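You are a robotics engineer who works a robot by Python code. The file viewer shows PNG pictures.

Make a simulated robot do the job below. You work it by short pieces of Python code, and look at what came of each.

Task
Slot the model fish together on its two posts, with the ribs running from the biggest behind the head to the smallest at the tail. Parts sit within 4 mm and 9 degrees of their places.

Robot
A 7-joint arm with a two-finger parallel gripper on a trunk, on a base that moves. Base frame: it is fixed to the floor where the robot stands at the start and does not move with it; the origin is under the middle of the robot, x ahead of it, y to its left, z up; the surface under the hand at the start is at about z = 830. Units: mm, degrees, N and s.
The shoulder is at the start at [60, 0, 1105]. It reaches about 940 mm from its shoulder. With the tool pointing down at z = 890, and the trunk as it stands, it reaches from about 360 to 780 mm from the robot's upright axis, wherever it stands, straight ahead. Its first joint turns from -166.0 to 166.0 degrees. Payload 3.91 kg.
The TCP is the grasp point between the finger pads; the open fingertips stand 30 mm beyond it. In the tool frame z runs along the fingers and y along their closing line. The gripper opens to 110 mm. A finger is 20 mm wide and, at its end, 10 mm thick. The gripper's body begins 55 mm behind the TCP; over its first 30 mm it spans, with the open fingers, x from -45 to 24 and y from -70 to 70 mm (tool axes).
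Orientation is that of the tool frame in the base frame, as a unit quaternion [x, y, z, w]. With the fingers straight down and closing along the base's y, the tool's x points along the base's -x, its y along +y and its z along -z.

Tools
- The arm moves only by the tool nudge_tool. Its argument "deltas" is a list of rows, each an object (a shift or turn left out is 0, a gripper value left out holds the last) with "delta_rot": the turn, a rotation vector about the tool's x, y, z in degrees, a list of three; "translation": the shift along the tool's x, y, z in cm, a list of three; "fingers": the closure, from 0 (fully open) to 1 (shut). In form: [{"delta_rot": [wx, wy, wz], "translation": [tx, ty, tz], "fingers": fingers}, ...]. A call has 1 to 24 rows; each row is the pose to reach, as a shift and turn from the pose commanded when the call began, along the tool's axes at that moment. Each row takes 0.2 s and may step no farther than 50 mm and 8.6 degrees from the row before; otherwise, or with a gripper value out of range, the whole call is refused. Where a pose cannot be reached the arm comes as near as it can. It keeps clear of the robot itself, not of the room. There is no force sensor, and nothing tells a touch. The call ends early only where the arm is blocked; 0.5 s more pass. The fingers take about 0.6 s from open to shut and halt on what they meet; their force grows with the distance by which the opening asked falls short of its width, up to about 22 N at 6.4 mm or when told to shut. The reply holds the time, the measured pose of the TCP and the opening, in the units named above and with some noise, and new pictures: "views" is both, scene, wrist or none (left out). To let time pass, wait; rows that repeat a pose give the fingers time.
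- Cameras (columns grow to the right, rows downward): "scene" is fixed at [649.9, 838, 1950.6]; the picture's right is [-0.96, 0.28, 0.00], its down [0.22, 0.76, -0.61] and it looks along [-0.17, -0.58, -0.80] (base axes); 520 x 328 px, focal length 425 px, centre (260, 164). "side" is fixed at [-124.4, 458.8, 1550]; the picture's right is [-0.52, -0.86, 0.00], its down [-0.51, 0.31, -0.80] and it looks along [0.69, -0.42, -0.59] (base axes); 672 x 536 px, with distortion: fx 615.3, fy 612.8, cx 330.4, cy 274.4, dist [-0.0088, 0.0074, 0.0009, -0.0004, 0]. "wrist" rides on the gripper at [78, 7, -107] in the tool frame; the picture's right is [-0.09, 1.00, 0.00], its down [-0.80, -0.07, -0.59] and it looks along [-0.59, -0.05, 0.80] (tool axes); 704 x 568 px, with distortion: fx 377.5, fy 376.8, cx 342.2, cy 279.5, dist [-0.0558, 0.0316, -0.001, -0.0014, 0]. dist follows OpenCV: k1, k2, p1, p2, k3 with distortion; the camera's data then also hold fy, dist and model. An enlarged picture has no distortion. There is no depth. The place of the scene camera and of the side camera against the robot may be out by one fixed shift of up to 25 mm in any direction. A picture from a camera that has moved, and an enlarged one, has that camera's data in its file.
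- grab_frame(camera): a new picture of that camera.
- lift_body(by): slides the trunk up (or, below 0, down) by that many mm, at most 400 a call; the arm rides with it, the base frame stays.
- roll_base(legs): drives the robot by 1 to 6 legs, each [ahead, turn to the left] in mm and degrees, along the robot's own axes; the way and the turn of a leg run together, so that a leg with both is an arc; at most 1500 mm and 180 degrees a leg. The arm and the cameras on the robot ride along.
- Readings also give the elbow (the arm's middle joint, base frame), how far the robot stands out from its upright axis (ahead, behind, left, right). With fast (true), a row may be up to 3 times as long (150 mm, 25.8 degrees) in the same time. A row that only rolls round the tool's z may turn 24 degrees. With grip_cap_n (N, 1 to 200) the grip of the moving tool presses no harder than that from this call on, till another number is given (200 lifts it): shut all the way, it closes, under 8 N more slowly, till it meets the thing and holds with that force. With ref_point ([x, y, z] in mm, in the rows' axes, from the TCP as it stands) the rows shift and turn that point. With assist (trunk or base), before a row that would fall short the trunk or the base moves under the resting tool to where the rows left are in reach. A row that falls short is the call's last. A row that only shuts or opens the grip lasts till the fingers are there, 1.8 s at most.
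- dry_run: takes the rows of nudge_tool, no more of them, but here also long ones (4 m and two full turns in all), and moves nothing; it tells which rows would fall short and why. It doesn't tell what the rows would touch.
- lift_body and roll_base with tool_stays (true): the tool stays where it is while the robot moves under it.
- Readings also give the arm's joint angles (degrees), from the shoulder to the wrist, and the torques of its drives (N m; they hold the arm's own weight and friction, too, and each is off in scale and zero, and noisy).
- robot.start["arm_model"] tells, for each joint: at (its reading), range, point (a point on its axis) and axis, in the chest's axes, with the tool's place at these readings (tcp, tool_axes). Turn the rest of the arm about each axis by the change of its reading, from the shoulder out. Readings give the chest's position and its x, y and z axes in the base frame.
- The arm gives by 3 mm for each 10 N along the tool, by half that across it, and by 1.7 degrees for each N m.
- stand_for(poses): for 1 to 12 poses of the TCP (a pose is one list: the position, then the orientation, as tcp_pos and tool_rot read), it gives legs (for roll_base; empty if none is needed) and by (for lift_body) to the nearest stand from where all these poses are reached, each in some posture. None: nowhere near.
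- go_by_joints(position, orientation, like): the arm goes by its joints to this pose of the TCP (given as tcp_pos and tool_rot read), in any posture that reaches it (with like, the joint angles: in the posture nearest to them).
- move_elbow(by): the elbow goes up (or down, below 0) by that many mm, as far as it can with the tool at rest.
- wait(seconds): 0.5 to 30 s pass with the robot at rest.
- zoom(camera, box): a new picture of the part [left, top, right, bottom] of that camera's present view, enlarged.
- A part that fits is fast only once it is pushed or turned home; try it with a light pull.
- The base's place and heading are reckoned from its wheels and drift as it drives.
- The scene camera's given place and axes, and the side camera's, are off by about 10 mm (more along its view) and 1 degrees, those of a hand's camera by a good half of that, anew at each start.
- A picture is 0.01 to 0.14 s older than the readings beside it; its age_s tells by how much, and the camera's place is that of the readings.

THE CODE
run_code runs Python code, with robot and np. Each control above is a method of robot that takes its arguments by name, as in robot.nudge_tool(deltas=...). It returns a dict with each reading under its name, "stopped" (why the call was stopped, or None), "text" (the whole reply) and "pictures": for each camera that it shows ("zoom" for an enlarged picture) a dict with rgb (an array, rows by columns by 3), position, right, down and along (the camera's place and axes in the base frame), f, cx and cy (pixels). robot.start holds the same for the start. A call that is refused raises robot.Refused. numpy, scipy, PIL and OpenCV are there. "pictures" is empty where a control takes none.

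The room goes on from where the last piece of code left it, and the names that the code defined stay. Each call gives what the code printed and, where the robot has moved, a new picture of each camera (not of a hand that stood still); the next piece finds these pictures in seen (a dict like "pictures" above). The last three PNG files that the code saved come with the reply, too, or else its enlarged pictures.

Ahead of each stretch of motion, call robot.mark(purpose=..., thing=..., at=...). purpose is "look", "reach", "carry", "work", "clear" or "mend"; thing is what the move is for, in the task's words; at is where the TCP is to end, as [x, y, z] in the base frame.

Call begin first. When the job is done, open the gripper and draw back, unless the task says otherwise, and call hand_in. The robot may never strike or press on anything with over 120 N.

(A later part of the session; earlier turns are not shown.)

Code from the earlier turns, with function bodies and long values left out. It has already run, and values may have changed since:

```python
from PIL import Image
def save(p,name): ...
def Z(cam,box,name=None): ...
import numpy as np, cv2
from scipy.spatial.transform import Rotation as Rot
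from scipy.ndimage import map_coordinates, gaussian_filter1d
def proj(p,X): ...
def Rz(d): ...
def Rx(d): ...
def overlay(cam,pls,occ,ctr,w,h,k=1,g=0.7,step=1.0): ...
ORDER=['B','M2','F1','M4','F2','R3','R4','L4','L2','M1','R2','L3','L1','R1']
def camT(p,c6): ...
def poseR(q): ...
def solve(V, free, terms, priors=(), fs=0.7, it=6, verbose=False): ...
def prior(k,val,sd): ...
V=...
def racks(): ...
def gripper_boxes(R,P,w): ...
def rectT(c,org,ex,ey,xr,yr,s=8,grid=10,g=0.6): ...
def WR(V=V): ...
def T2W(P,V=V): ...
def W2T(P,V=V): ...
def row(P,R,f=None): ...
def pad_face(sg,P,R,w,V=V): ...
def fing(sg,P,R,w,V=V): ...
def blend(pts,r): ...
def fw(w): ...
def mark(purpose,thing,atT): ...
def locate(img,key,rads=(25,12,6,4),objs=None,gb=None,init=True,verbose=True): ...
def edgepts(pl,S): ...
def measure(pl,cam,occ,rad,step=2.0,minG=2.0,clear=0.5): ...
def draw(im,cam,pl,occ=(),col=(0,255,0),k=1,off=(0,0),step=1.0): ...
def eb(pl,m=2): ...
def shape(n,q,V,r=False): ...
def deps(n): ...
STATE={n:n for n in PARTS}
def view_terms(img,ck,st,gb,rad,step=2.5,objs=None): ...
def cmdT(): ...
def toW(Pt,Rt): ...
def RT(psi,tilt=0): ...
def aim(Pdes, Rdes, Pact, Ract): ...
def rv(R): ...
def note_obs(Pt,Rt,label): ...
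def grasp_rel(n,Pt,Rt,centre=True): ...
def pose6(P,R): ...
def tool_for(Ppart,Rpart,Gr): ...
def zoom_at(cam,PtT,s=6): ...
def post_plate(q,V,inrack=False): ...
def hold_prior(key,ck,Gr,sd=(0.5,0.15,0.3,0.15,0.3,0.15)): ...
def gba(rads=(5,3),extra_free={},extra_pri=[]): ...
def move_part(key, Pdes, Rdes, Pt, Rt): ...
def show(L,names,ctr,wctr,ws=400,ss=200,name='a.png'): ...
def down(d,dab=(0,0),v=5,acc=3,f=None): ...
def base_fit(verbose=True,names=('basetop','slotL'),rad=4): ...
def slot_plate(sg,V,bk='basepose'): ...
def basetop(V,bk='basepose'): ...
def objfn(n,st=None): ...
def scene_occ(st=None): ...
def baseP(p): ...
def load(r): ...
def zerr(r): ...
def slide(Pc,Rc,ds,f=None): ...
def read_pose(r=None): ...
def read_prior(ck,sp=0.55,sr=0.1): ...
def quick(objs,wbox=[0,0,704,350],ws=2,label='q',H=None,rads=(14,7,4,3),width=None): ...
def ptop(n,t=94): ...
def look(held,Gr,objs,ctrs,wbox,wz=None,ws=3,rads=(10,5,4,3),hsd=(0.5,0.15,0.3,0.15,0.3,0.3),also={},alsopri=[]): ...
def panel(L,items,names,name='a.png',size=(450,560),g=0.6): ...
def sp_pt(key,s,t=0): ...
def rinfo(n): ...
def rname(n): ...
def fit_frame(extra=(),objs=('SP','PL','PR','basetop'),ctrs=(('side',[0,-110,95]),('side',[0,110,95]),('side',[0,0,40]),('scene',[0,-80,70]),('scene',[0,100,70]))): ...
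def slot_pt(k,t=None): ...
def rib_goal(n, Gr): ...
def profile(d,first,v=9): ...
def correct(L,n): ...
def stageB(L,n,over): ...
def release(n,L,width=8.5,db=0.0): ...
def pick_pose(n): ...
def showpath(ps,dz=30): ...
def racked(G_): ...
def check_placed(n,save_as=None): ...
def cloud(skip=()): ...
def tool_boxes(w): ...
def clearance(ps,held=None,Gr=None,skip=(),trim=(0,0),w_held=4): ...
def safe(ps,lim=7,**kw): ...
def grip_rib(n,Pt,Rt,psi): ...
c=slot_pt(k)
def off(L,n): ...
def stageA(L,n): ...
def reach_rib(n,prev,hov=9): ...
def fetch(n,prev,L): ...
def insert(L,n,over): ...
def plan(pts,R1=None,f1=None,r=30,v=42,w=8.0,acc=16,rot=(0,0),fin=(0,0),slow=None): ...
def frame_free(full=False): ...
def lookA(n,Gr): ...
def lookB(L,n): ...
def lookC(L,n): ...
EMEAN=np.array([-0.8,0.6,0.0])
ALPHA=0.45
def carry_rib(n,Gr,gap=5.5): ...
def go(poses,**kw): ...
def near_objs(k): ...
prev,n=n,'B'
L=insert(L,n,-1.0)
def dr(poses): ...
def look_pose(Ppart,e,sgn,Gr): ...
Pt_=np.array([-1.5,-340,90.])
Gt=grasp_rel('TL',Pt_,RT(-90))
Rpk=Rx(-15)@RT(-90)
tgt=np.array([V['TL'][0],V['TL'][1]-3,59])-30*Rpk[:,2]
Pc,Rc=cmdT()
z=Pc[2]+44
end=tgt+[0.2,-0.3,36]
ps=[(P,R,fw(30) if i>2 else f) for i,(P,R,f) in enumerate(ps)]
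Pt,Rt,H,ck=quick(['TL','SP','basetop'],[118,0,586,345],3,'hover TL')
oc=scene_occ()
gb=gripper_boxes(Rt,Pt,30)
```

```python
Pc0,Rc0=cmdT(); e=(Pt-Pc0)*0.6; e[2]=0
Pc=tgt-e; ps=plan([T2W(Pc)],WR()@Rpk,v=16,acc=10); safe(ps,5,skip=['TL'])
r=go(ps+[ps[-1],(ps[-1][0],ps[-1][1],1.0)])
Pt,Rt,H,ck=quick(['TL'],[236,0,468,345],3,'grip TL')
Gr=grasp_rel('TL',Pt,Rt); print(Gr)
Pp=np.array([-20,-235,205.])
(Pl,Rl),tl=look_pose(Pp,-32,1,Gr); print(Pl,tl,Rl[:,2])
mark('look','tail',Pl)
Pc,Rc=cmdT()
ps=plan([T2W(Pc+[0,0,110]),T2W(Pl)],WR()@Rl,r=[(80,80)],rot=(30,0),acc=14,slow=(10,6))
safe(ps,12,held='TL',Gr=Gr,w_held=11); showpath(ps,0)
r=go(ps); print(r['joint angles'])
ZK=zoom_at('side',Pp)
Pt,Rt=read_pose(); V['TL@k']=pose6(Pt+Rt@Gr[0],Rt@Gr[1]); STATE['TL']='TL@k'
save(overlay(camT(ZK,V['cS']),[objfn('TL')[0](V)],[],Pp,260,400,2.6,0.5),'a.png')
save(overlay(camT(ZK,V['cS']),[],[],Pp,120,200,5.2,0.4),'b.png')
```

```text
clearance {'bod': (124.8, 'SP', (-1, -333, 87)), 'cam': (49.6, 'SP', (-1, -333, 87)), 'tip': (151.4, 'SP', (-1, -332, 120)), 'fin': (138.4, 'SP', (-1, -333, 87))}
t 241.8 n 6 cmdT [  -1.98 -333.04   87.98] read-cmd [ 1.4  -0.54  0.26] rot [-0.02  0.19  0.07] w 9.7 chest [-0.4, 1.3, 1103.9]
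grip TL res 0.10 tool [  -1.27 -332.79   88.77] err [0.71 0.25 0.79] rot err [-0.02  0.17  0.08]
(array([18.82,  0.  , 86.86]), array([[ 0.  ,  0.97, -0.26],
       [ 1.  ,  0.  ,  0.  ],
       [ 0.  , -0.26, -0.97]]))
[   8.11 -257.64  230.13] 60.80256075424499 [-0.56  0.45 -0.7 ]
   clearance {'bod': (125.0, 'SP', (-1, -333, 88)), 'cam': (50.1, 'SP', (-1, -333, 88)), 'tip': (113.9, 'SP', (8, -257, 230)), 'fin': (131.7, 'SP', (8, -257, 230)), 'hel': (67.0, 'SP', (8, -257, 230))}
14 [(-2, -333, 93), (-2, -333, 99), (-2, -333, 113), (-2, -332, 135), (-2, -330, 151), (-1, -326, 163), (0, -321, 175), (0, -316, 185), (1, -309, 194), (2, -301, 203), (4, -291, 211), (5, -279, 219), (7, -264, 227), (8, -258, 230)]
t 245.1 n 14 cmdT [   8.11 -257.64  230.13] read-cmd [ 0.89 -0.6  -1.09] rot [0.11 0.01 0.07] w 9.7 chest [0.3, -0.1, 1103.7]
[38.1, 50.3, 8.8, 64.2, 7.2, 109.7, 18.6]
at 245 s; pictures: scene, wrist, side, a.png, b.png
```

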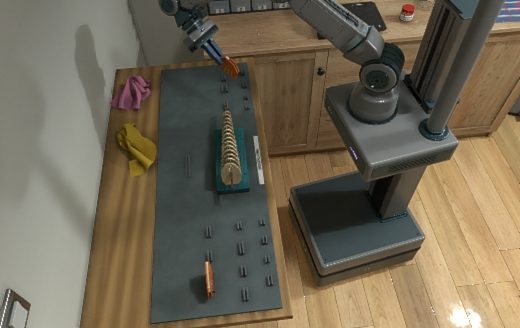

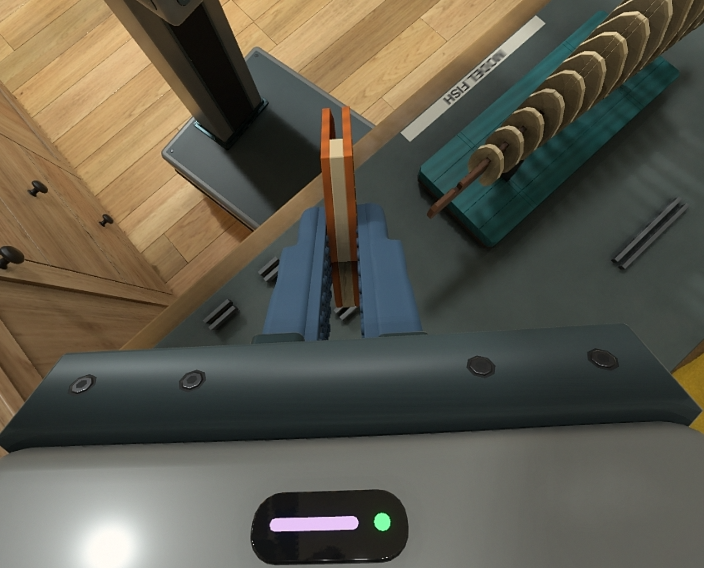

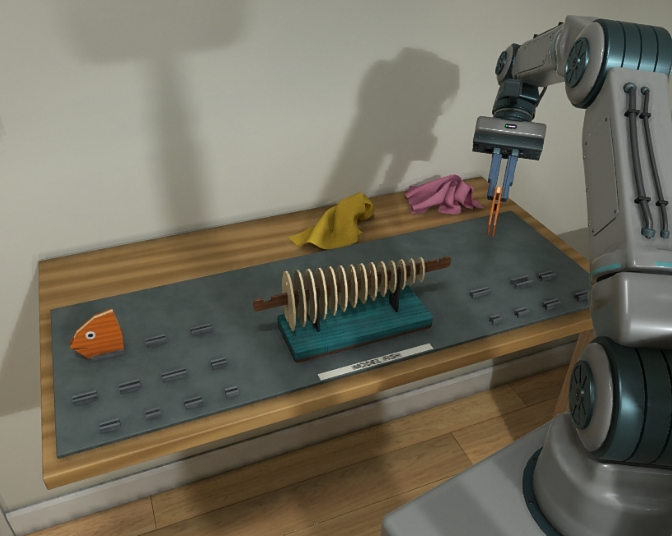

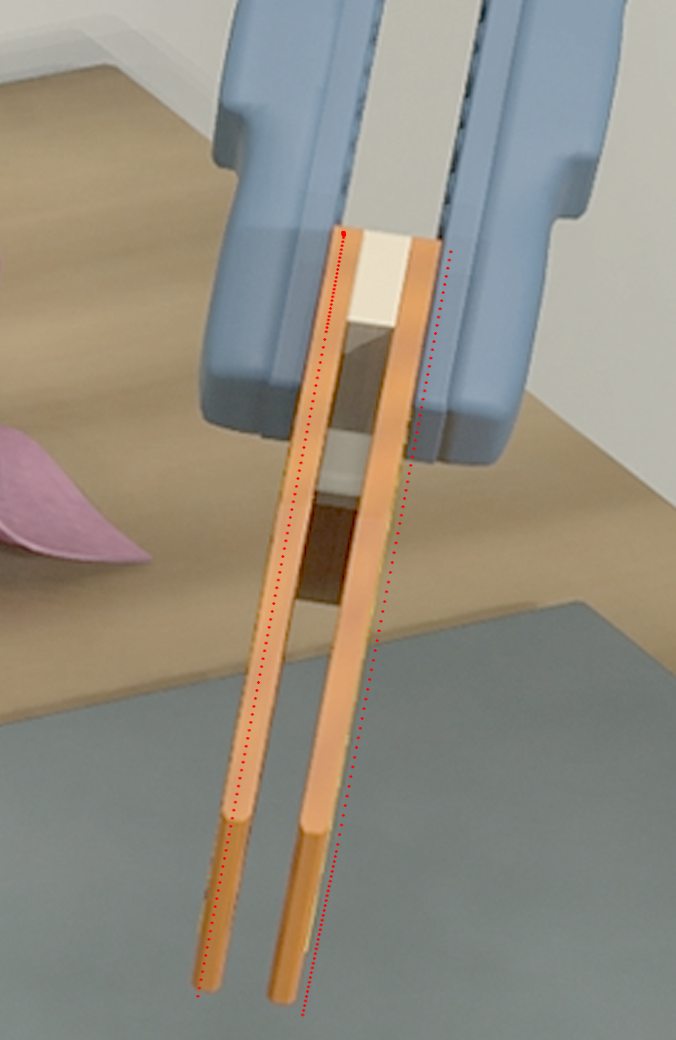

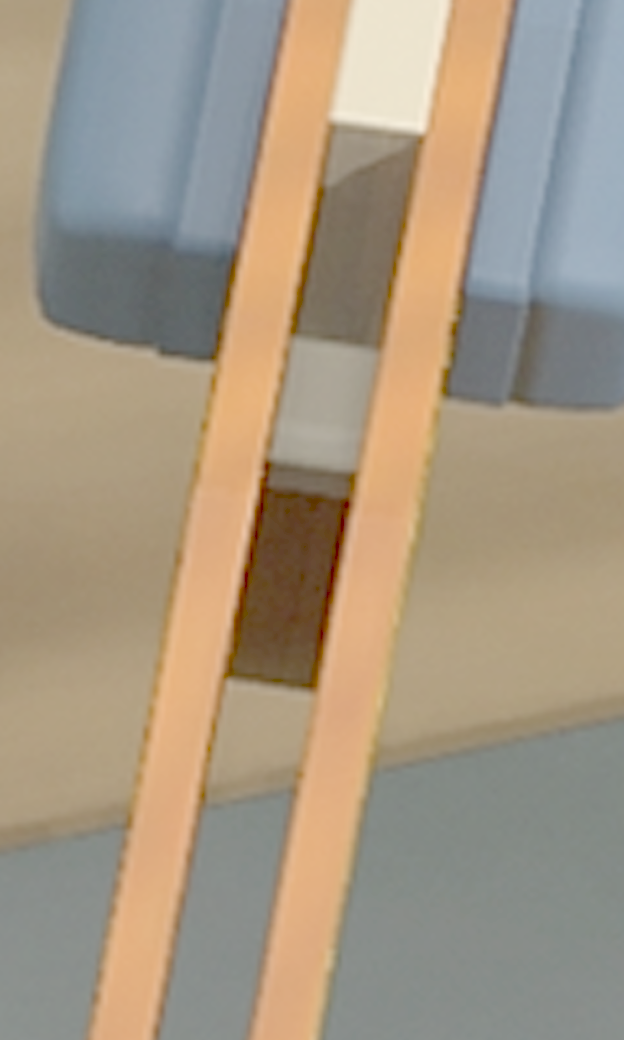

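```python
cK=camT(ZK,V['cS'])
for rad in (8,4):
    e,sd=solve(V,{'TL@k':None},view_terms(ZK,'cS',STATE,[],rad,1,['TL']),[prior('TL@k',V['TL@k'].copy(),[1,1,1,.2,.2,.1])])
def gap_profile(cK,q,tc,s0,s1,name):
    R=poseR(q); ss=np.arange(s0,s1,np.sign(s1-s0)*0.1); out=[]
    for nn in np.linspace(-1.2,1.2,9):
        uv=proj(cK,q[:3]+np.c_[np.full(len(ss),nn),ss,np.full(len(ss),tc)]@R.T).astype(np.float32)
        out.append(cv2.remap(cK['rgb'].astype(np.float32),uv[None,:,0],uv[None,:,1],cv2.INTER_CUBIC)[0])
    p=np.mean(out,0); lum=(p/255)**0.6@[.3,.5,.2]*255; g=gaussian_filter1d(lum,4,order=1)*10
    pk=[i for i in range(1,len(g)-1) if abs(g[i])>abs(g[i-1]) and abs(g[i])>=abs(g[i+1]) and abs(g[i])>1.5]
    d=(cK['position']-q[:3]-R@[0,0,tc])@R; print('elev',np.degrees(np.arctan2(d[2],abs(d[1]))),'off-plane',np.degrees(np.arctan2(d[0],np.hypot(d[1],d[2]))))
    for i in pk: print('  s=%.1f  step %.1f'%(ss[i],g[i]),p[max(i-12,0)].round(),p[min(i+12,len(p)-1)].round())
    save(rectT(cK,q[:3]+R@[0,0,tc],R[:,1],R[:,0],[s0,s1],[-8,8],12,5,0.45),name)
gap_profile(cK,V['TL@k'],51,52,-90,'a.png')
```

```text
elev -32.312452575981226 off-plane 0.46660073743174085
  s=47.7  step -2.1 [137. 134. 118.] [166. 156. 127.]
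  s=46.4  step 39.5 [137. 134. 118.] [213. 194. 153.]
  s=31.2  step 4.4 [213. 194. 153.] [176. 159. 127.]
  s=29.8  step -92.9 [214. 196. 155.] [84. 70. 51.]
  s=27.7  step -10.6 [79. 65. 46.] [65. 51. 36.]
  s=26.0  step -11.3 [69. 56. 40.] [49. 37. 25.]
  s=22.8  step -2.7 [46. 35. 23.] [43. 32. 22.]
  s=9.3  step 51.3 [40. 33. 23.] [96. 88. 70.]
  s=1.2  step 6.9 [95. 86. 69.] [102.  94.  78.]
  s=-0.2  step -6.1 [101.  93.  76.] [95. 88. 71.]
  s=-2.8  step -49.7 [94. 87. 70.] [39. 29. 19.]
  s=-4.1  step 4.0 [53. 45. 31.] [32. 20. 10.]
  s=-5.4  step -31.6 [39. 30. 19.] [24.  9.  2.]
  s=-6.7  step 2.5 [27. 14.  5.] [25.  9.  2.]
  s=-11.2  step 1.7 [25. 10.  3.] [26. 10.  4.]
  s=-15.3  step 1.6 [26. 11.  3.] [27. 11.  3.]
  s=-20.8  step 3.3 [28. 12.  4.] [30. 16.  5.]
  s=-22.6  step 5.2 [29. 15.  5.] [35. 21.  8.]
  s=-23.7  step -2.7 [32. 18.  7.] [66. 48. 28.]
  s=-24.9  step 67.4 [35. 22.  9.] [106.  82.  52.]
  s=-26.3  step -2.5 [84. 66. 43.] [106.  82.  52.]
  s=-34.0  step -6.6 [100.  77.  48.] [83. 64. 39.]
  s=-36.0  step -7.1 [86. 66. 40.] [57. 54. 43.]
  s=-38.5  step 2.1 [57. 54. 44.] [52. 58. 54.]
at 245 s; pictures: a.png
```

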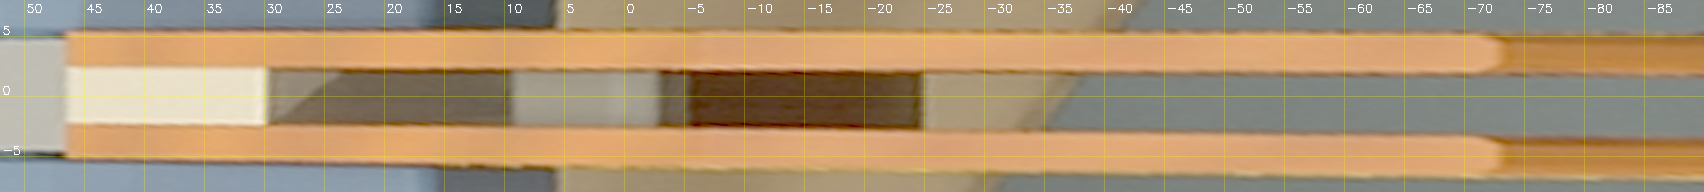

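```python
KEY={'TL':8.0}; CEIL={'TL':50.7,'HD':50.7}; KD=6.9
def end_goal(n):
    s=(-V['spine'][8] if n=='TL' else V['spine'][6]); top=sp_pt('SP@p',s-KEY[n],V['spine'][0])
    return np.array([top[0],top[1],top[2]-CEIL[n]]),Rz(V['SP@p'][3])
n='TL'; Pg,Rg=end_goal(n); print(Pg)
Ps,Rd=tool_for(Pg,Rg,Gr); Pd=Ps+[0,0,CEIL[n]+5.5]-EMEAN
mark('carry','tail',Ps)
ps=plan([T2W(Pd+[0,0,38]),T2W(Pd)],WR()@Rd,r=[(50,30)],rot=(0,26),acc=14)
safe(ps,7,held=n,Gr=Gr,w_held=11,trim=(0,10)); showpath(ps,0)
r=go(ps)
def look_end(n,Gr,hsd=(0.6,0.15,0.6,0.2,0.5,0.3),full=False):
    Pg,Rg=end_goal(n); sg=np.sign(Pg[1]); Pt,Rt=read_pose(); c=Pt+Rt@Gr[0]+[0,0,35]
    return look(n,Gr,['SP','basetop','PL','PR']+(['R1','L1'] if n=='TL' else ['B']),[('side',c),('scene',c),('side',[0,-sg*130,100]),('side',[0,sg*90,80])],[118,0,586,345],None,hsd=hsd,**frame_free(full))
def end_off(L,n):
    Pg,Rg=end_goal(n); q=V[L['key']]; R=poseR(q)
    print('   OFF tab',q[:3]+R@[0,KEY[n],CEIL[n]-KD]-Pg-Rg@[0,KEY[n],CEIL[n]-KD],'foot',q[:3]-Pg,'angles',q[3:]-[V['SP@p'][3],0,0],'spine',V['SP@p'])
L=look_end(n,Gr); end_off(L,n)
c=V[L['key']][:3]
panel(L,[(0,c+[0,25,10],500),(1,c+[0,5,30],420),(2,c+[0,0,30],200)],['SP',n],size=(550,700))
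```

```text
[  -2.65 -157.83   58.  ]
   clearance {'bod': (129.8, 'L1', (-1, -154, 202)), 'cam': (133.8, 'L4', (-1, -154, 202)), 'tip': (72.8, 'R1', (-1, -155, 214)), 'fin': (89.5, 'R1', (-1, -155, 214)), 'hel': (4.7, 'SP', (-1, -155, 214))}
Traceback (most recent call last):
  File "code69", line 10, in <module>
    safe(ps,7,held=n,Gr=Gr,w_held=11,trim=(0,10)); showpath(ps,0)
    ~~~~^^^^^^^^^^^^^^^^^^^^^^^^^^^^^^^^^^^^^^^^^
  File "code48", line 36, in safe
    c=clearance(ps,**kw); print('   clearance',c); assert min(v[0] for v in c.values())>=lim,'too close'
                                                          ^^^^^^^^^^^^^^^^^^^^^^^^^^^^^^^^^^
AssertionError: too close
at 245 s; pictures: none, as the robot has not moved
```

```python
import inspect
print(cmdT())
print(Gr)
print(Ps,Pd,Rd,len(ps))
print(STATE)
print({k:np.round(v,2) for k,v in V.items() if k in('TL','HD','SP@p','TL@p')})
```

```text
(array([   8.11, -257.64,  230.13]), array([[-0.54,  0.63, -0.56],
       [ 0.44,  0.78,  0.45],
       [ 0.72, -0.  , -0.7 ]]))
(array([18.82,  0.  , 86.86]), array([[ 0.  ,  0.97, -0.26],
       [ 1.  ,  0.  ,  0.  ],
       [ 0.  , -0.26, -0.97]]))
[  -2.61 -153.5   146.77] [  -1.81 -154.1   202.97] [[ 0.01  1.   -0.  ]
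 [ 0.97 -0.01 -0.26]
 [-0.26  0.   -0.97]] 13
{'B': 'B@p', 'M2': 'M2@p', 'F1': 'F1@p', 'M4': 'M4@p', 'F2': 'F2@p', 'R3': 'R3@p', 'R4': 'R4@p', 'L4': 'L4@p', 'L2': 'L2@p', 'M1': 'M1@p', 'R2': 'R2@p', 'L3': 'L3@p', 'L1': 'L1@p', 'R1': 'R1@p', 'PL': 'PL@p', 'PR': 'PR@p', 'SP': 'SP@p', 'HD': 'HD', 'TL': 'TL@k', 'base': 'bp1'}
{'HD': array([ 80.64, 408.93,   0.  ,  -0.06,  -0.01,  -0.  ]), 'TL': array([  -1.49, -337.12,    0.  ,   -0.13,    0.05,    0.  ]), 'SP@p': array([-1.21,  0.19, 86.46, -0.54,  0.1 ,  0.04])}
at 245 s; pictures: none, as the robot has not moved
```

```python
def look_end(n,Gr,hsd=(0.6,0.15,0.6,0.2,0.5,0.3),full=False):
    Pg,Rg=end_goal(n); sg=np.sign(Pg[1]); Pt,Rt=read_pose(); c=Pt+Rt@Gr[0]+[0,0,35]
    return look(n,Gr,['SP','basetop','PL','PR']+(['R1','L1'] if n=='TL' else ['B']),[('side',c),('scene',c),('side',[0,-sg*130,100]),('side',[0,sg*90,80])],[118,0,586,345],None,hsd=hsd,**frame_free(full))
def end_off(L,n):
    Pg,Rg=end_goal(n); q=V[L['key']]; R=poseR(q)
    print('OFF tab',q[:3]+R@[0,KEY[n],CEIL[n]-KD]-Pg-Rg@[0,KEY[n],CEIL[n]-KD],'foot',q[:3]-Pg,'angles',q[3:]-[V['SP@p'][3],0,0],'spine',V['SP@p'])
def true_clear(ps,n,Gr,skip=()):
    X,N=cloud(tuple(skip)+(n,)); pl=shape(n,np.zeros(6),V); poly=np.array(pl['poly'])
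    pts=np.vstack([np.linspace(poly[i],poly[(i+1)%len(poly)],30) for i in range(len(poly))])
    pts=np.vstack([np.c_[np.full(len(pts),x),pts] for x in(-pl['T']/2,0,pl['T']/2)])
    from scipy.spatial import cKDTree
    tr=cKDTree(X)
    for P,R,f in ps:
        Pt=W2T(P); Rt=WR().T@R; Y=Pt+(Gr[0]+pts@Gr[1].T)@Rt.T
        d,i=tr.query(Y); j=d.argmin(); print(Pt.round(1),'clear %.1f'%d[j],N[i[j]],'lowest %.1f'%Y[:,2].min(), 'part angles',pose6(Pt,Rt@Gr[1])[3:].round(1))
true_clear(ps,'TL',Gr)
print(shape('TL',np.zeros(6),V)['poly'])
print(clearance(ps,held='TL',Gr=Gr,trim=(0,25),w_held=11))
print(ORDER)
```

```text
[   7.5 -250.8  230.8] clear 70.4 SP lowest 159.9 part angles [49.2  1.1 58.5]
[   6.4 -239.3  232.1] clear 60.8 SP lowest 155.5 part angles [44.5  3.3 52.9]
[   5.5 -230.   233. ] clear 53.4 SP lowest 151.4 part angles [39.6  5.  47.1]
[   4.7 -221.6  233.9] clear 47.7 SP lowest 148.1 part angles [34.5  6.3 41.1]
[   3.9 -213.8  234.7] clear 43.6 SP lowest 145.6 part angles [29.3  7.  35.1]
[   3.2 -206.1  235.5] clear 41.4 SP lowest 144.0 part angles [24.1  7.1 29. ]
[   2.4 -198.3  236.2] clear 40.3 SP lowest 143.3 part angles [18.9  6.7 22.9]
[   1.7 -190.3  236.5] clear 39.3 SP lowest 143.2 part angles [13.7  5.8 16.9]
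[   0.8 -181.5  236.1] clear 38.2 SP lowest 143.4 part angles [ 8.7  4.3 11. ]
[  -0.1 -171.6  234.2] clear 36.2 SP lowest 143.0 part angles [3.9 2.3 5.3]
[  -1.3 -159.6  227. ] clear 29.5 SP lowest 138.2 part angles [-0.5  0.   0. ]
[  -1.8 -154.1  209.9] clear 12.5 SP lowest 121.1 part angles [-0.5  0.   0. ]
[  -1.8 -154.1  203. ] clear 5.6 SP lowest 114.2 part angles [-0.5  0.   0. ]
[[-24.29   0.  ]
 [ 11.4   -0.  ]
 [ 30.91  26.7 ]
 [ 30.98  60.78]
 [ -0.    81.  ]
 [-24.21  84.81]]
{'bod': (129.8, 'L1', (-1, -154, 202)), 'cam': (133.8, 'L4', (-1, -154, 202)), 'tip': (87.5, 'R1', (-1, -161, 227)), 'fin': (104.4, 'R1', (-1, -161, 227)), 'hel': (18.6, 'SP', (-1, -161, 227))}
['B', 'M2', 'F1', 'M4', 'F2', 'R3', 'R4', 'L4', 'L2', 'M1', 'R2', 'L3', 'L1', 'R1']
at 245 s; pictures: none, as the robot has not moved
```

```python
n='TL'
mark('carry','tail',Ps)
r=go(ps); print(r['stopped'],r['opening'] if 'opening' in r else '')
L=look_end(n,Gr); end_off(L,n)
q=V[L['key']]
panel(L,[(0,q[:3]+[0,0,20],500),(1,q[:3]+[0,0,25],700),(2,q[:3]+[0,0,25],330)],['TL','SP','R1'])
```

```text
t 248.0 n 13 cmdT [  -1.81 -154.1   202.97] read-cmd [-0.02  0.04 -1.33] rot [ 0.01 -0.07 -0.1 ] w 9.7 chest [0.4, -0.0, 1103.9]
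None 
TL@92 tool [  -3.03 -153.51  202.78] err [-1.21  0.59 -0.19] rot err [-0.09 -0.1  -0.02]
  part [  -3.05 -158.07  115.7    -0.62    0.02   -0.12] sd [0.05 0.08 0.08 0.07 0.06 0.1 ] res 0.26 in hand moved [-0.53 -0.13 -1.6 ] [ 0.14 -0.03  0.03]
OFF tab [-0.29 -0.16 57.68] foot [-0.33 -0.25 57.7 ] angles [-0.13  0.02 -0.12] spine [-1.38  0.2  86.46 -0.5   0.1   0.04]
at 248 s; pictures: scene, wrist, side, a.png
```

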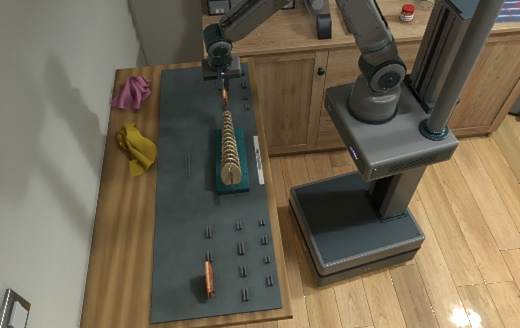

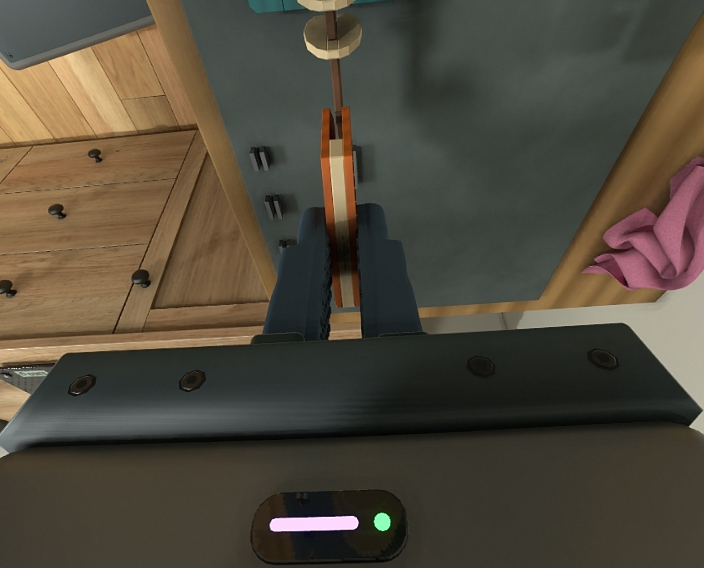

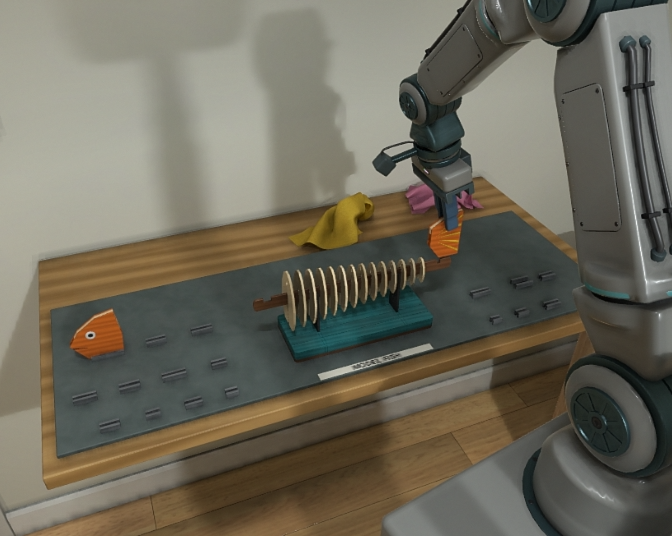

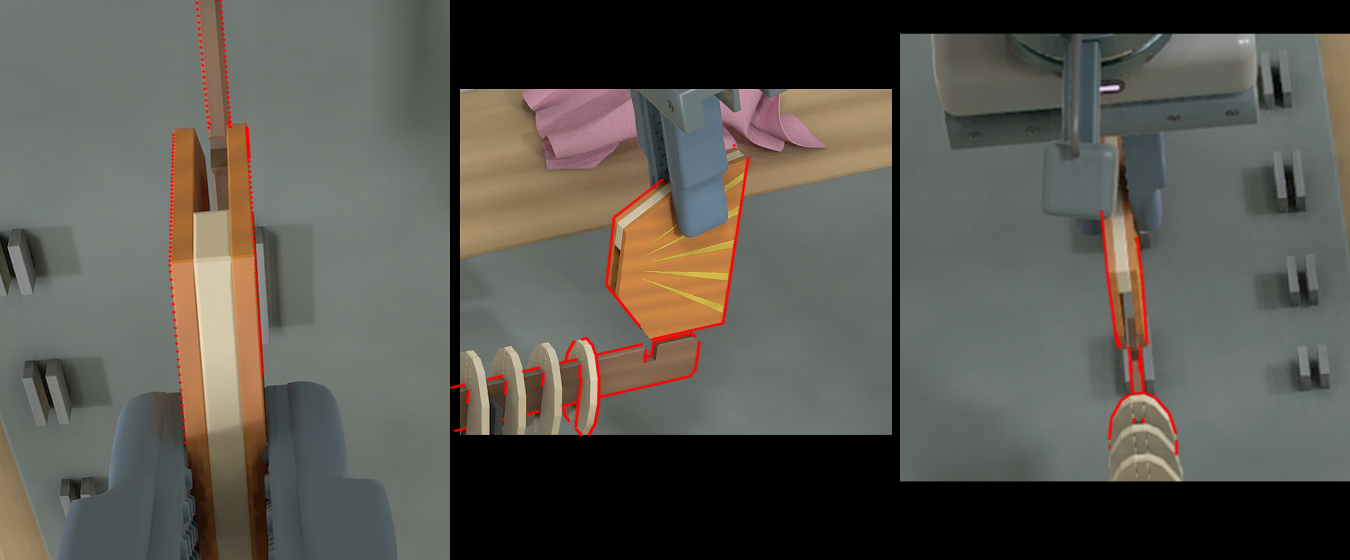

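```python
def correct_end(L,n,extra=(0,0,0)):
    Pg,Rg=end_goal(n); q=V[L['key']]
    Pd,Rd=move_part(L['key'],[Pg[0]+extra[0],Pg[1]+extra[1],q[2]],Rg,L['Pt'],L['Rt'])
    Pc0,Rc0=cmdT(); e=EMEAN+ALPHA*(L['Pt']-Pc0-EMEAN); er=rv(L['Rt']@Rc0.T)*ALPHA
    Rc=Rot.from_rotvec(np.radians(-er)).as_matrix()@Rd
    Pc=Pd-e; Pc[2]=Pd[2]; return Pc,Rc,q[2],Pg
Pc,Rc,h,Pg=correct_end(L,n)
print(Pc-cmdT()[0],rv(Rc@cmdT()[1].T),h,Pg)
G1=L['G']
d=h-68.0
ds=profile(d,[2.5,5,7.5,10],v=8); print(ds)
mark('carry','tail',Ps)
r=slide(Pc,Rc,ds)
L=look_end(n,G1); end_off(L,n)
q=V[L['key']]
panel(L,[(0,q[:3]+[0,0,45],500),(1,q[:3]+[0,0,40],700),(2,q[:3]+[0,0,40],330)],['TL','SP','R1'])
```

```text
[ 0.05  0.06 -0.18] [ 0.07 -0.08  0.12] 115.69675615895461 [  -2.72 -157.82   58.  ]
[2.5, 5, 7.5, 10, 13.0, 19.0, 27.0, 35.0, np.float64(42.618053695372765), np.float64(45.66527517352188), np.float64(47.696756158954614)]
t 250.6 n 11 cmdT [  -1.76 -154.04  155.09] read-cmd [ 2.75 -0.55 -0.55] rot [ 0.02  0.11 -0.14] w 9.7 chest [0.2, -0.0, 1103.9]
   j2 -17.07 j4 -6.13 zerr -0.6
TL@93 tool [  -1.77 -152.61  155.03] err [-0.01  1.42 -0.06] rot err [ 0.05  0.1  -0.03]
  part [  -1.94 -156.47   68.12   -0.54    0.18   -0.03] sd [0.06 0.08 0.08 0.07 0.06 0.09] res 0.2 in hand moved [ 0.33  0.01 -0.27] [ 0.04 -0.12  0.01]
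OFF tab [-0.06  1.4  10.12] foot [-0.25  1.38 10.12] angles [-0.32  0.18 -0.03] spine [-1.11  0.17 86.46 -0.23  0.1   0.04]
at 251 s; pictures: scene, wrist, side, a.png
```

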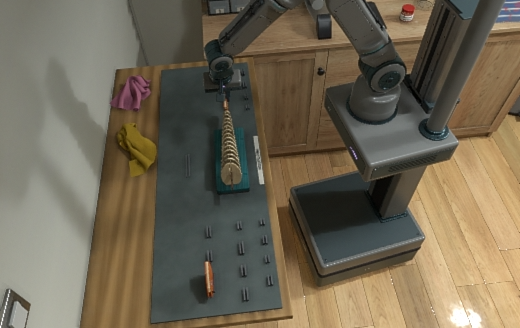

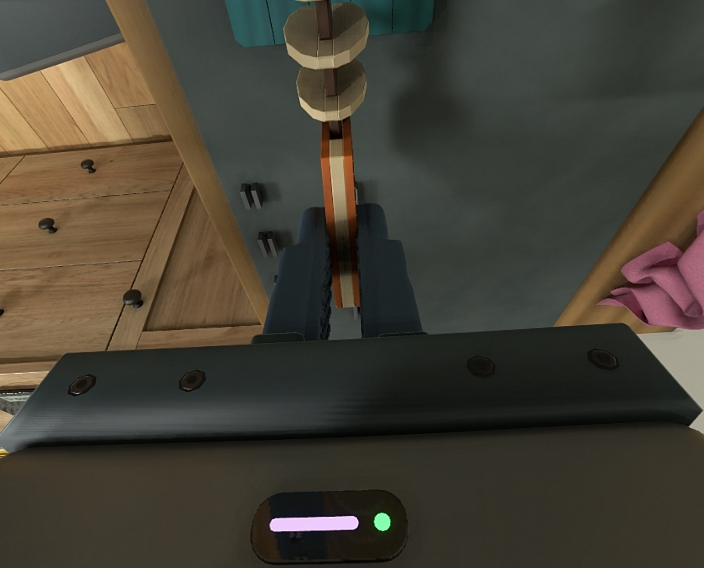

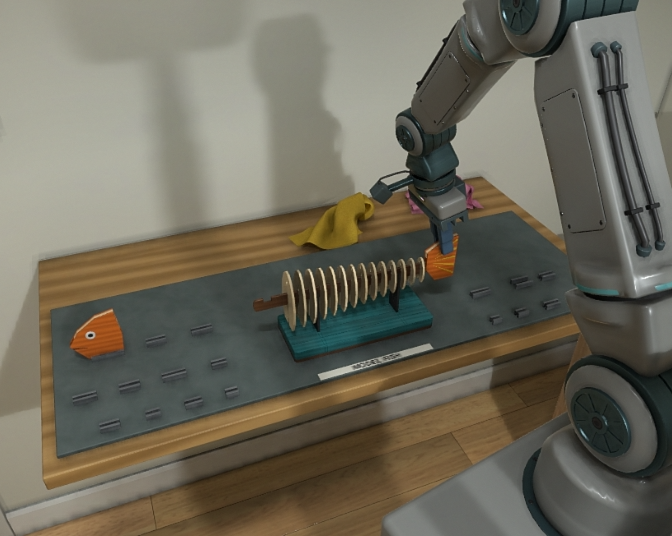

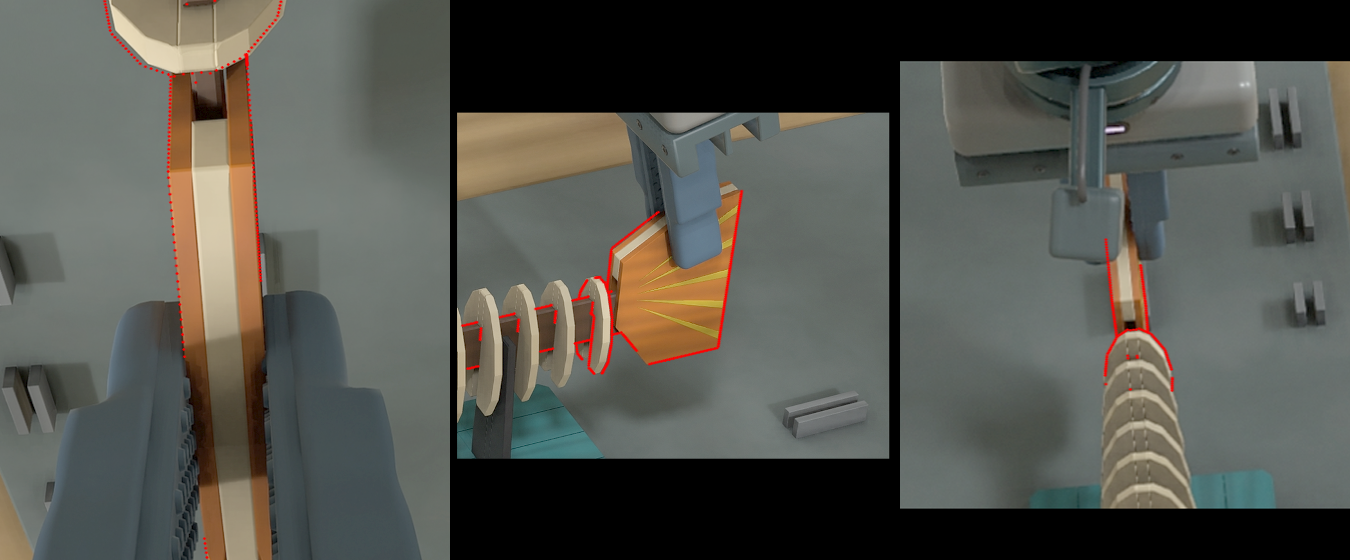

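```python
Pc,Rc,h,Pg=correct_end(L,n,extra=(0,-0.15,0))
print(Pc-cmdT()[0],rv(Rc@cmdT()[1].T),h,Pg)
G1=L['G']
r=slide(Pc,Rc,[1.5,3.2,4.8,6.2])
L=look_end(n,G1,full=True); end_off(L,n)
q=V[L['key']]
panel(L,[(1,q[:3]+[0,0,40],600),(3,[0,130,100],600),(4,[0,-90,80],600)],['TL','SP','R1','B'])
```

```text
[ 0.39 -1.12 -0.05] [ 0.05 -0.13  0.3 ] 68.118124542725 [  -1.7  -157.85   58.  ]
t 251.8 n 4 cmdT [  -1.38 -155.15  148.84] read-cmd [ 1.15 -1.78 -0.8 ] rot [-0.02  0.12 -0.1 ] w 9.7 chest [0.3, -0.0, 1103.9]
   j2 -17.28 j4 -6.45 zerr -0.8
TL@94 tool [  -1.84 -154.97  148.46] err [-0.47  0.18 -0.37] rot err [ 0.08  0.05 -0.05]
  part [  -1.73 -159.06   61.03   -0.28   -0.05    0.  ] sd [0.06 0.09 0.08 0.08 0.07 0.1 ] res 0.21 in hand moved [-0.21  0.    0.59] [-0.05 -0.06  0.03]
OFF tab [ 0.39 -0.22  2.73] foot [ 0.43 -0.21  2.73] angles [ 0.   -0.05  0.  ] spine [-1.41 -0.83 86.71 -0.29  0.1   0.02]
at 252 s; pictures: scene, wrist, side, a.png
```

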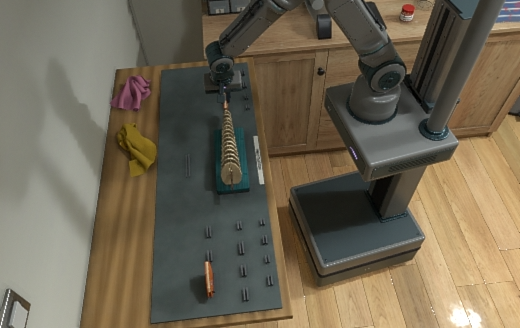

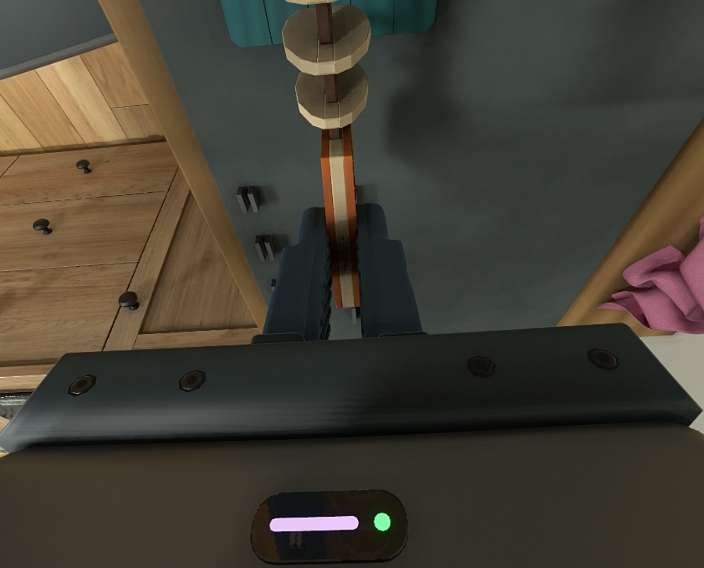

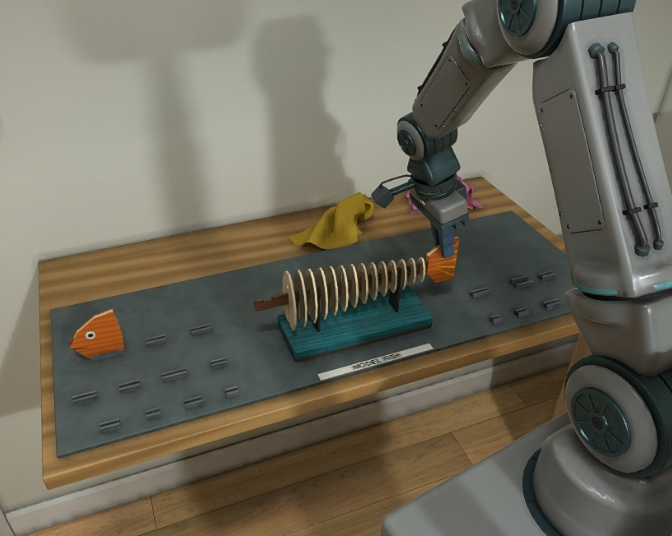

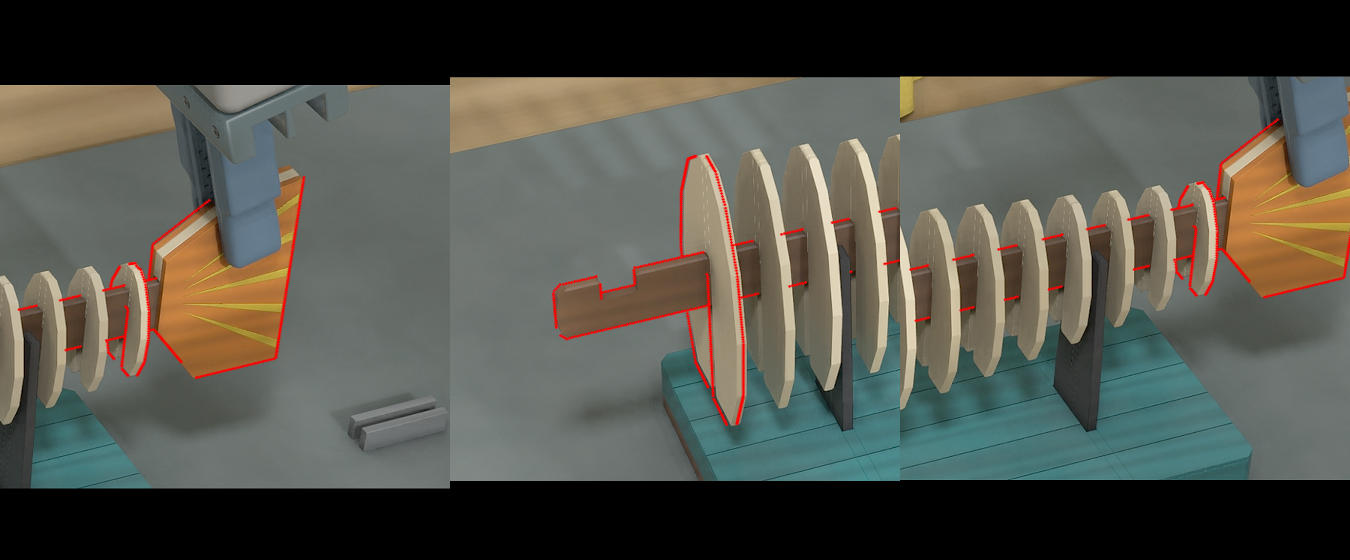

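```python
Pc,Rc=cmdT(); G1=L['G']; q=V[L['key']].copy()
# plan the way to the head first
Rh=Rx(15)@RT(90); tip=np.array([V['HD'][0],V['HD'][1]-8,62.]); Ph=tip-30*Rh[:,2]
print(Ph,Rh)
Pe=Pc+[-0.1,0.7,-2.0]
rows=[(T2W(Pc+[-0.05,0.4,-1.1]),WR()@Rc,1.),(T2W(Pe),WR()@Rc,1.)]
mark('carry','tail',Pe)
r=go(rows); print('j2',load(r),'zerr',zerr(r))
L=look_end(n,G1,full=True); end_off(L,n)
```

```text
[ 80.64 393.17  90.98] [[-0.   -1.    0.  ]
 [-0.97  0.    0.26]
 [-0.26  0.   -0.97]]
t 252.2 n 2 cmdT [  -1.48 -154.45  146.84] read-cmd [ 1.21 -0.45  0.  ] rot [-0.02  0.12 -0.1 ] w 9.7 chest [0.3, 0.1, 1103.9]
j2 -17.44 zerr 0.0038607758857551744
TL@95 tool [  -1.89 -153.66  147.17] err [-0.41  0.8   0.33] rot err [-0.09  0.03 -0.05]
  part [  -1.72 -157.95   59.42   -0.28   -0.1    -0.05] sd [0.06 0.07 0.07 0.09 0.07 0.09] res 0.19 in hand moved [0.12 0.01 0.31] [-0.03  0.11  0.01]
OFF tab [ 0.46 -0.07  0.88] foot [ 0.54 -0.11  0.89] angles [-0.01 -0.1  -0.05] spine [-1.55  0.13 86.67 -0.27  0.1  -0.08]
at 254 s; pictures: scene, wrist, side, 1103_zoom.png, 1104_zoom.png, 1105_zoom.png
```

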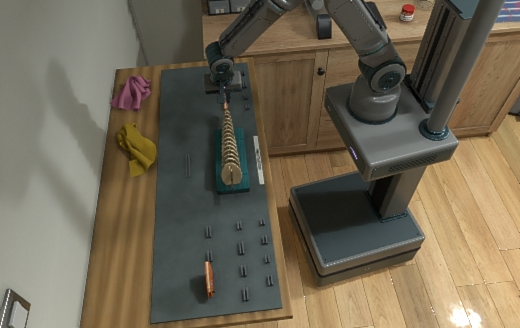

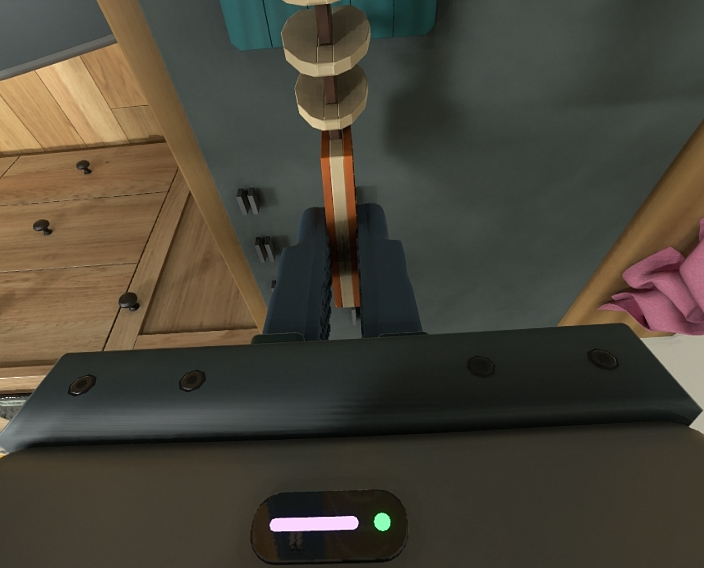

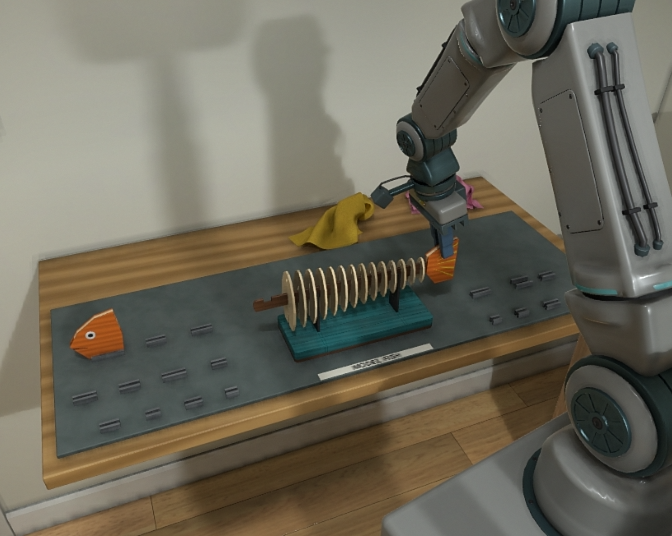

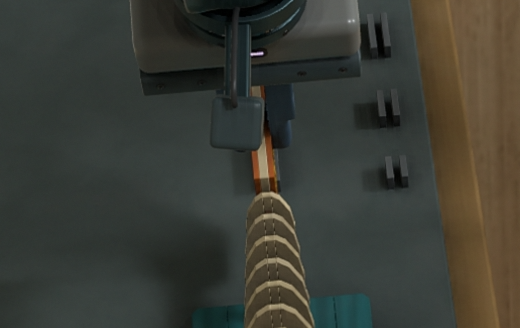

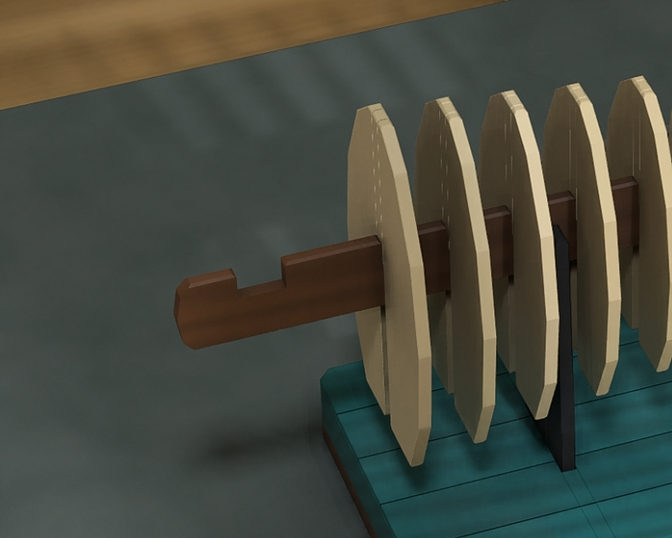

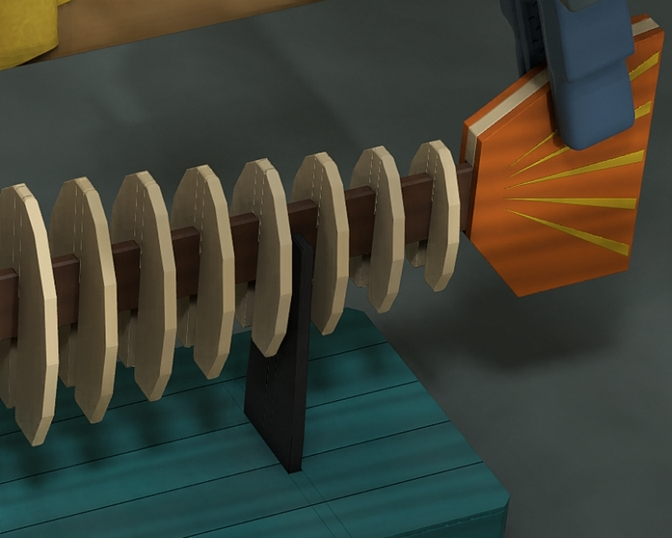

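```python
V['TL@p']=V[L['key']].copy(); V['TL@p'][2]-=0.9
print(r['joint angles'] if 'joint angles' in r else r.keys())
print([ (j['range']) for j in robot.start['arm_model']['joints']] if 'joints' in robot.start['arm_model'] else robot.start['arm_model'])
print([k for k in V if not '@' in k and not k.startswith('cW')])
im1=Z('side',[455,270,510,314],'a.png')
```

```text
[4.3, 28.3, -9.0, 111.0, -16.3, 41.4, 100.1]
{'at': [36.97, 12.03, 2.59, 114.08, -0.67, 53.9, -34.04], 'range': [[-164.0, 164.0], [-84.0, 118.0], [-147.0, 147.0], [2.0, 147.0], [-164.0, 164.0], [-115.0, 115.0], [-172.0, 172.0]], 'point': [[60.0, 0.0, -159.9], [60.0, 0.0, 0.1], [78.9, -14.3, 111.6], [153.8, -68.5, 363.9], [247.0, -132.0, 328.4], [406.3, -239.6, 188.2], [406.3, -239.6, 118.2]], 'axis': [[0.0, 0.0, -1.0], [0.6014, 0.799, 0.0], [0.1665, -0.1253, 0.978], [0.5654, 0.8247, 0.0094], [0.6696, -0.4523, -0.5891], [0.5598, 0.8286, 0.0], [0.0, 0.0, -1.0]], 'slides': [False, False, False, False, False, False, False], 'tcp': [406.3, -239.6, -16.8], 'tool_axes': [[-1.0, 0.0, 0.0], [0.0, 1.0, 0.0], [0.0, 0.0, -1.0]]}
['thick', 'ribsz', 'ribx', 'ribz', 'post', 'spine', 'base', 'basepose', 'label', 'mat', 'headp', 'tailp', 'PL', 'PR', 'SP', 'HD', 'TL', 'B', 'M2', 'F1', 'M4', 'F2', 'R3', 'R4', 'L4', 'L2', 'M1', 'R2', 'L3', 'L1', 'R1', 'cS', 'cC', 'W', 'HE', 'pad', 'postc', 'bp1']
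at 254 s; pictures: a.png
```

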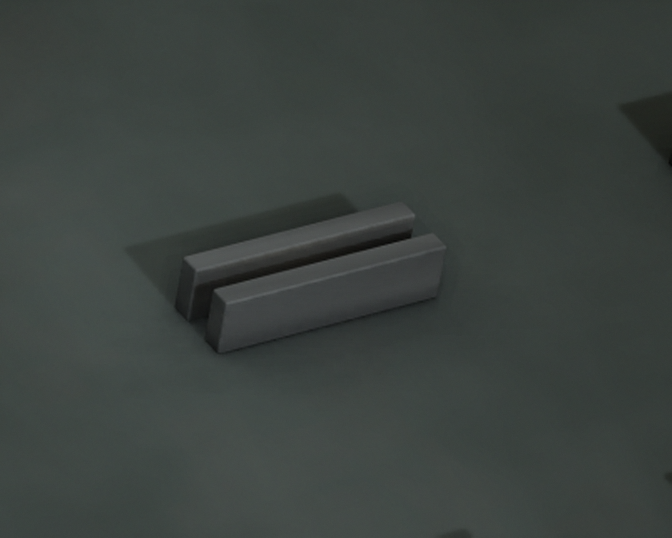

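```python
i1=zoom_at('side',[-1.5,-337,5]); i2=zoom_at('side',[80.6,409,40])
c1=camT(i1,V['cS']); c2=camT(i2,V['cS'])
print(proj(c1,np.array([[-1.5,-337+s,0] for s in(-24.3,0,8,11.4)])))
a=Image.fromarray(i1['rgb']) if 'Image' in globals() else None
im=i1['rgb'].copy()
for p in proj(c1,np.array([[-1.5,-337.12+s,0] for s in(-24.3,0,8,11.4)])): cv2.circle(im,(int(p[0]),int(p[1])),2,(255,0,0),-1)
save(np.hstack([im,i2['rgb']]),'a.png')
P0,R0=cmdT()
for sg in (1,-1):
    seq=[(P0+[0,0,45],R0)]
    for u in np.linspace(0.1,1,10):
        R=Rx(-15+30*u)@Rz(sg*180*u)@Rx(15)@R0
        seq.append((P0+[0,0,55]+(np.array([Ph[0],Ph[1],P0[2]])-P0)*u,R))
    seq.append((Ph,seq[-1][1]))
    print(sg,rv(seq[-1][1]@Rh.T),robot.dry_run(deltas=[row(T2W(P),WR()@R) for P,R in seq])['text'][:700])
```

```text
[[401.25 267.69]
 [337.23 284.3 ]
 [315.98 289.81]
 [306.92 292.16]]
1 [-0.11  0.21 -0.13] every row is in reach
-1 [-0.11  0.21 -0.13] would fall short: row 7, 8, 9, 10, 11, 12 (row 7: joint 7 at its end (1 is at the shoulder); short by 14.0 mm and 5.0 degrees; another posture of the arm reaches the last pose; with assist the robot looks for a place from which the rows are in reach)
at 254 s; pictures: scene, wrist, side, a.png
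```

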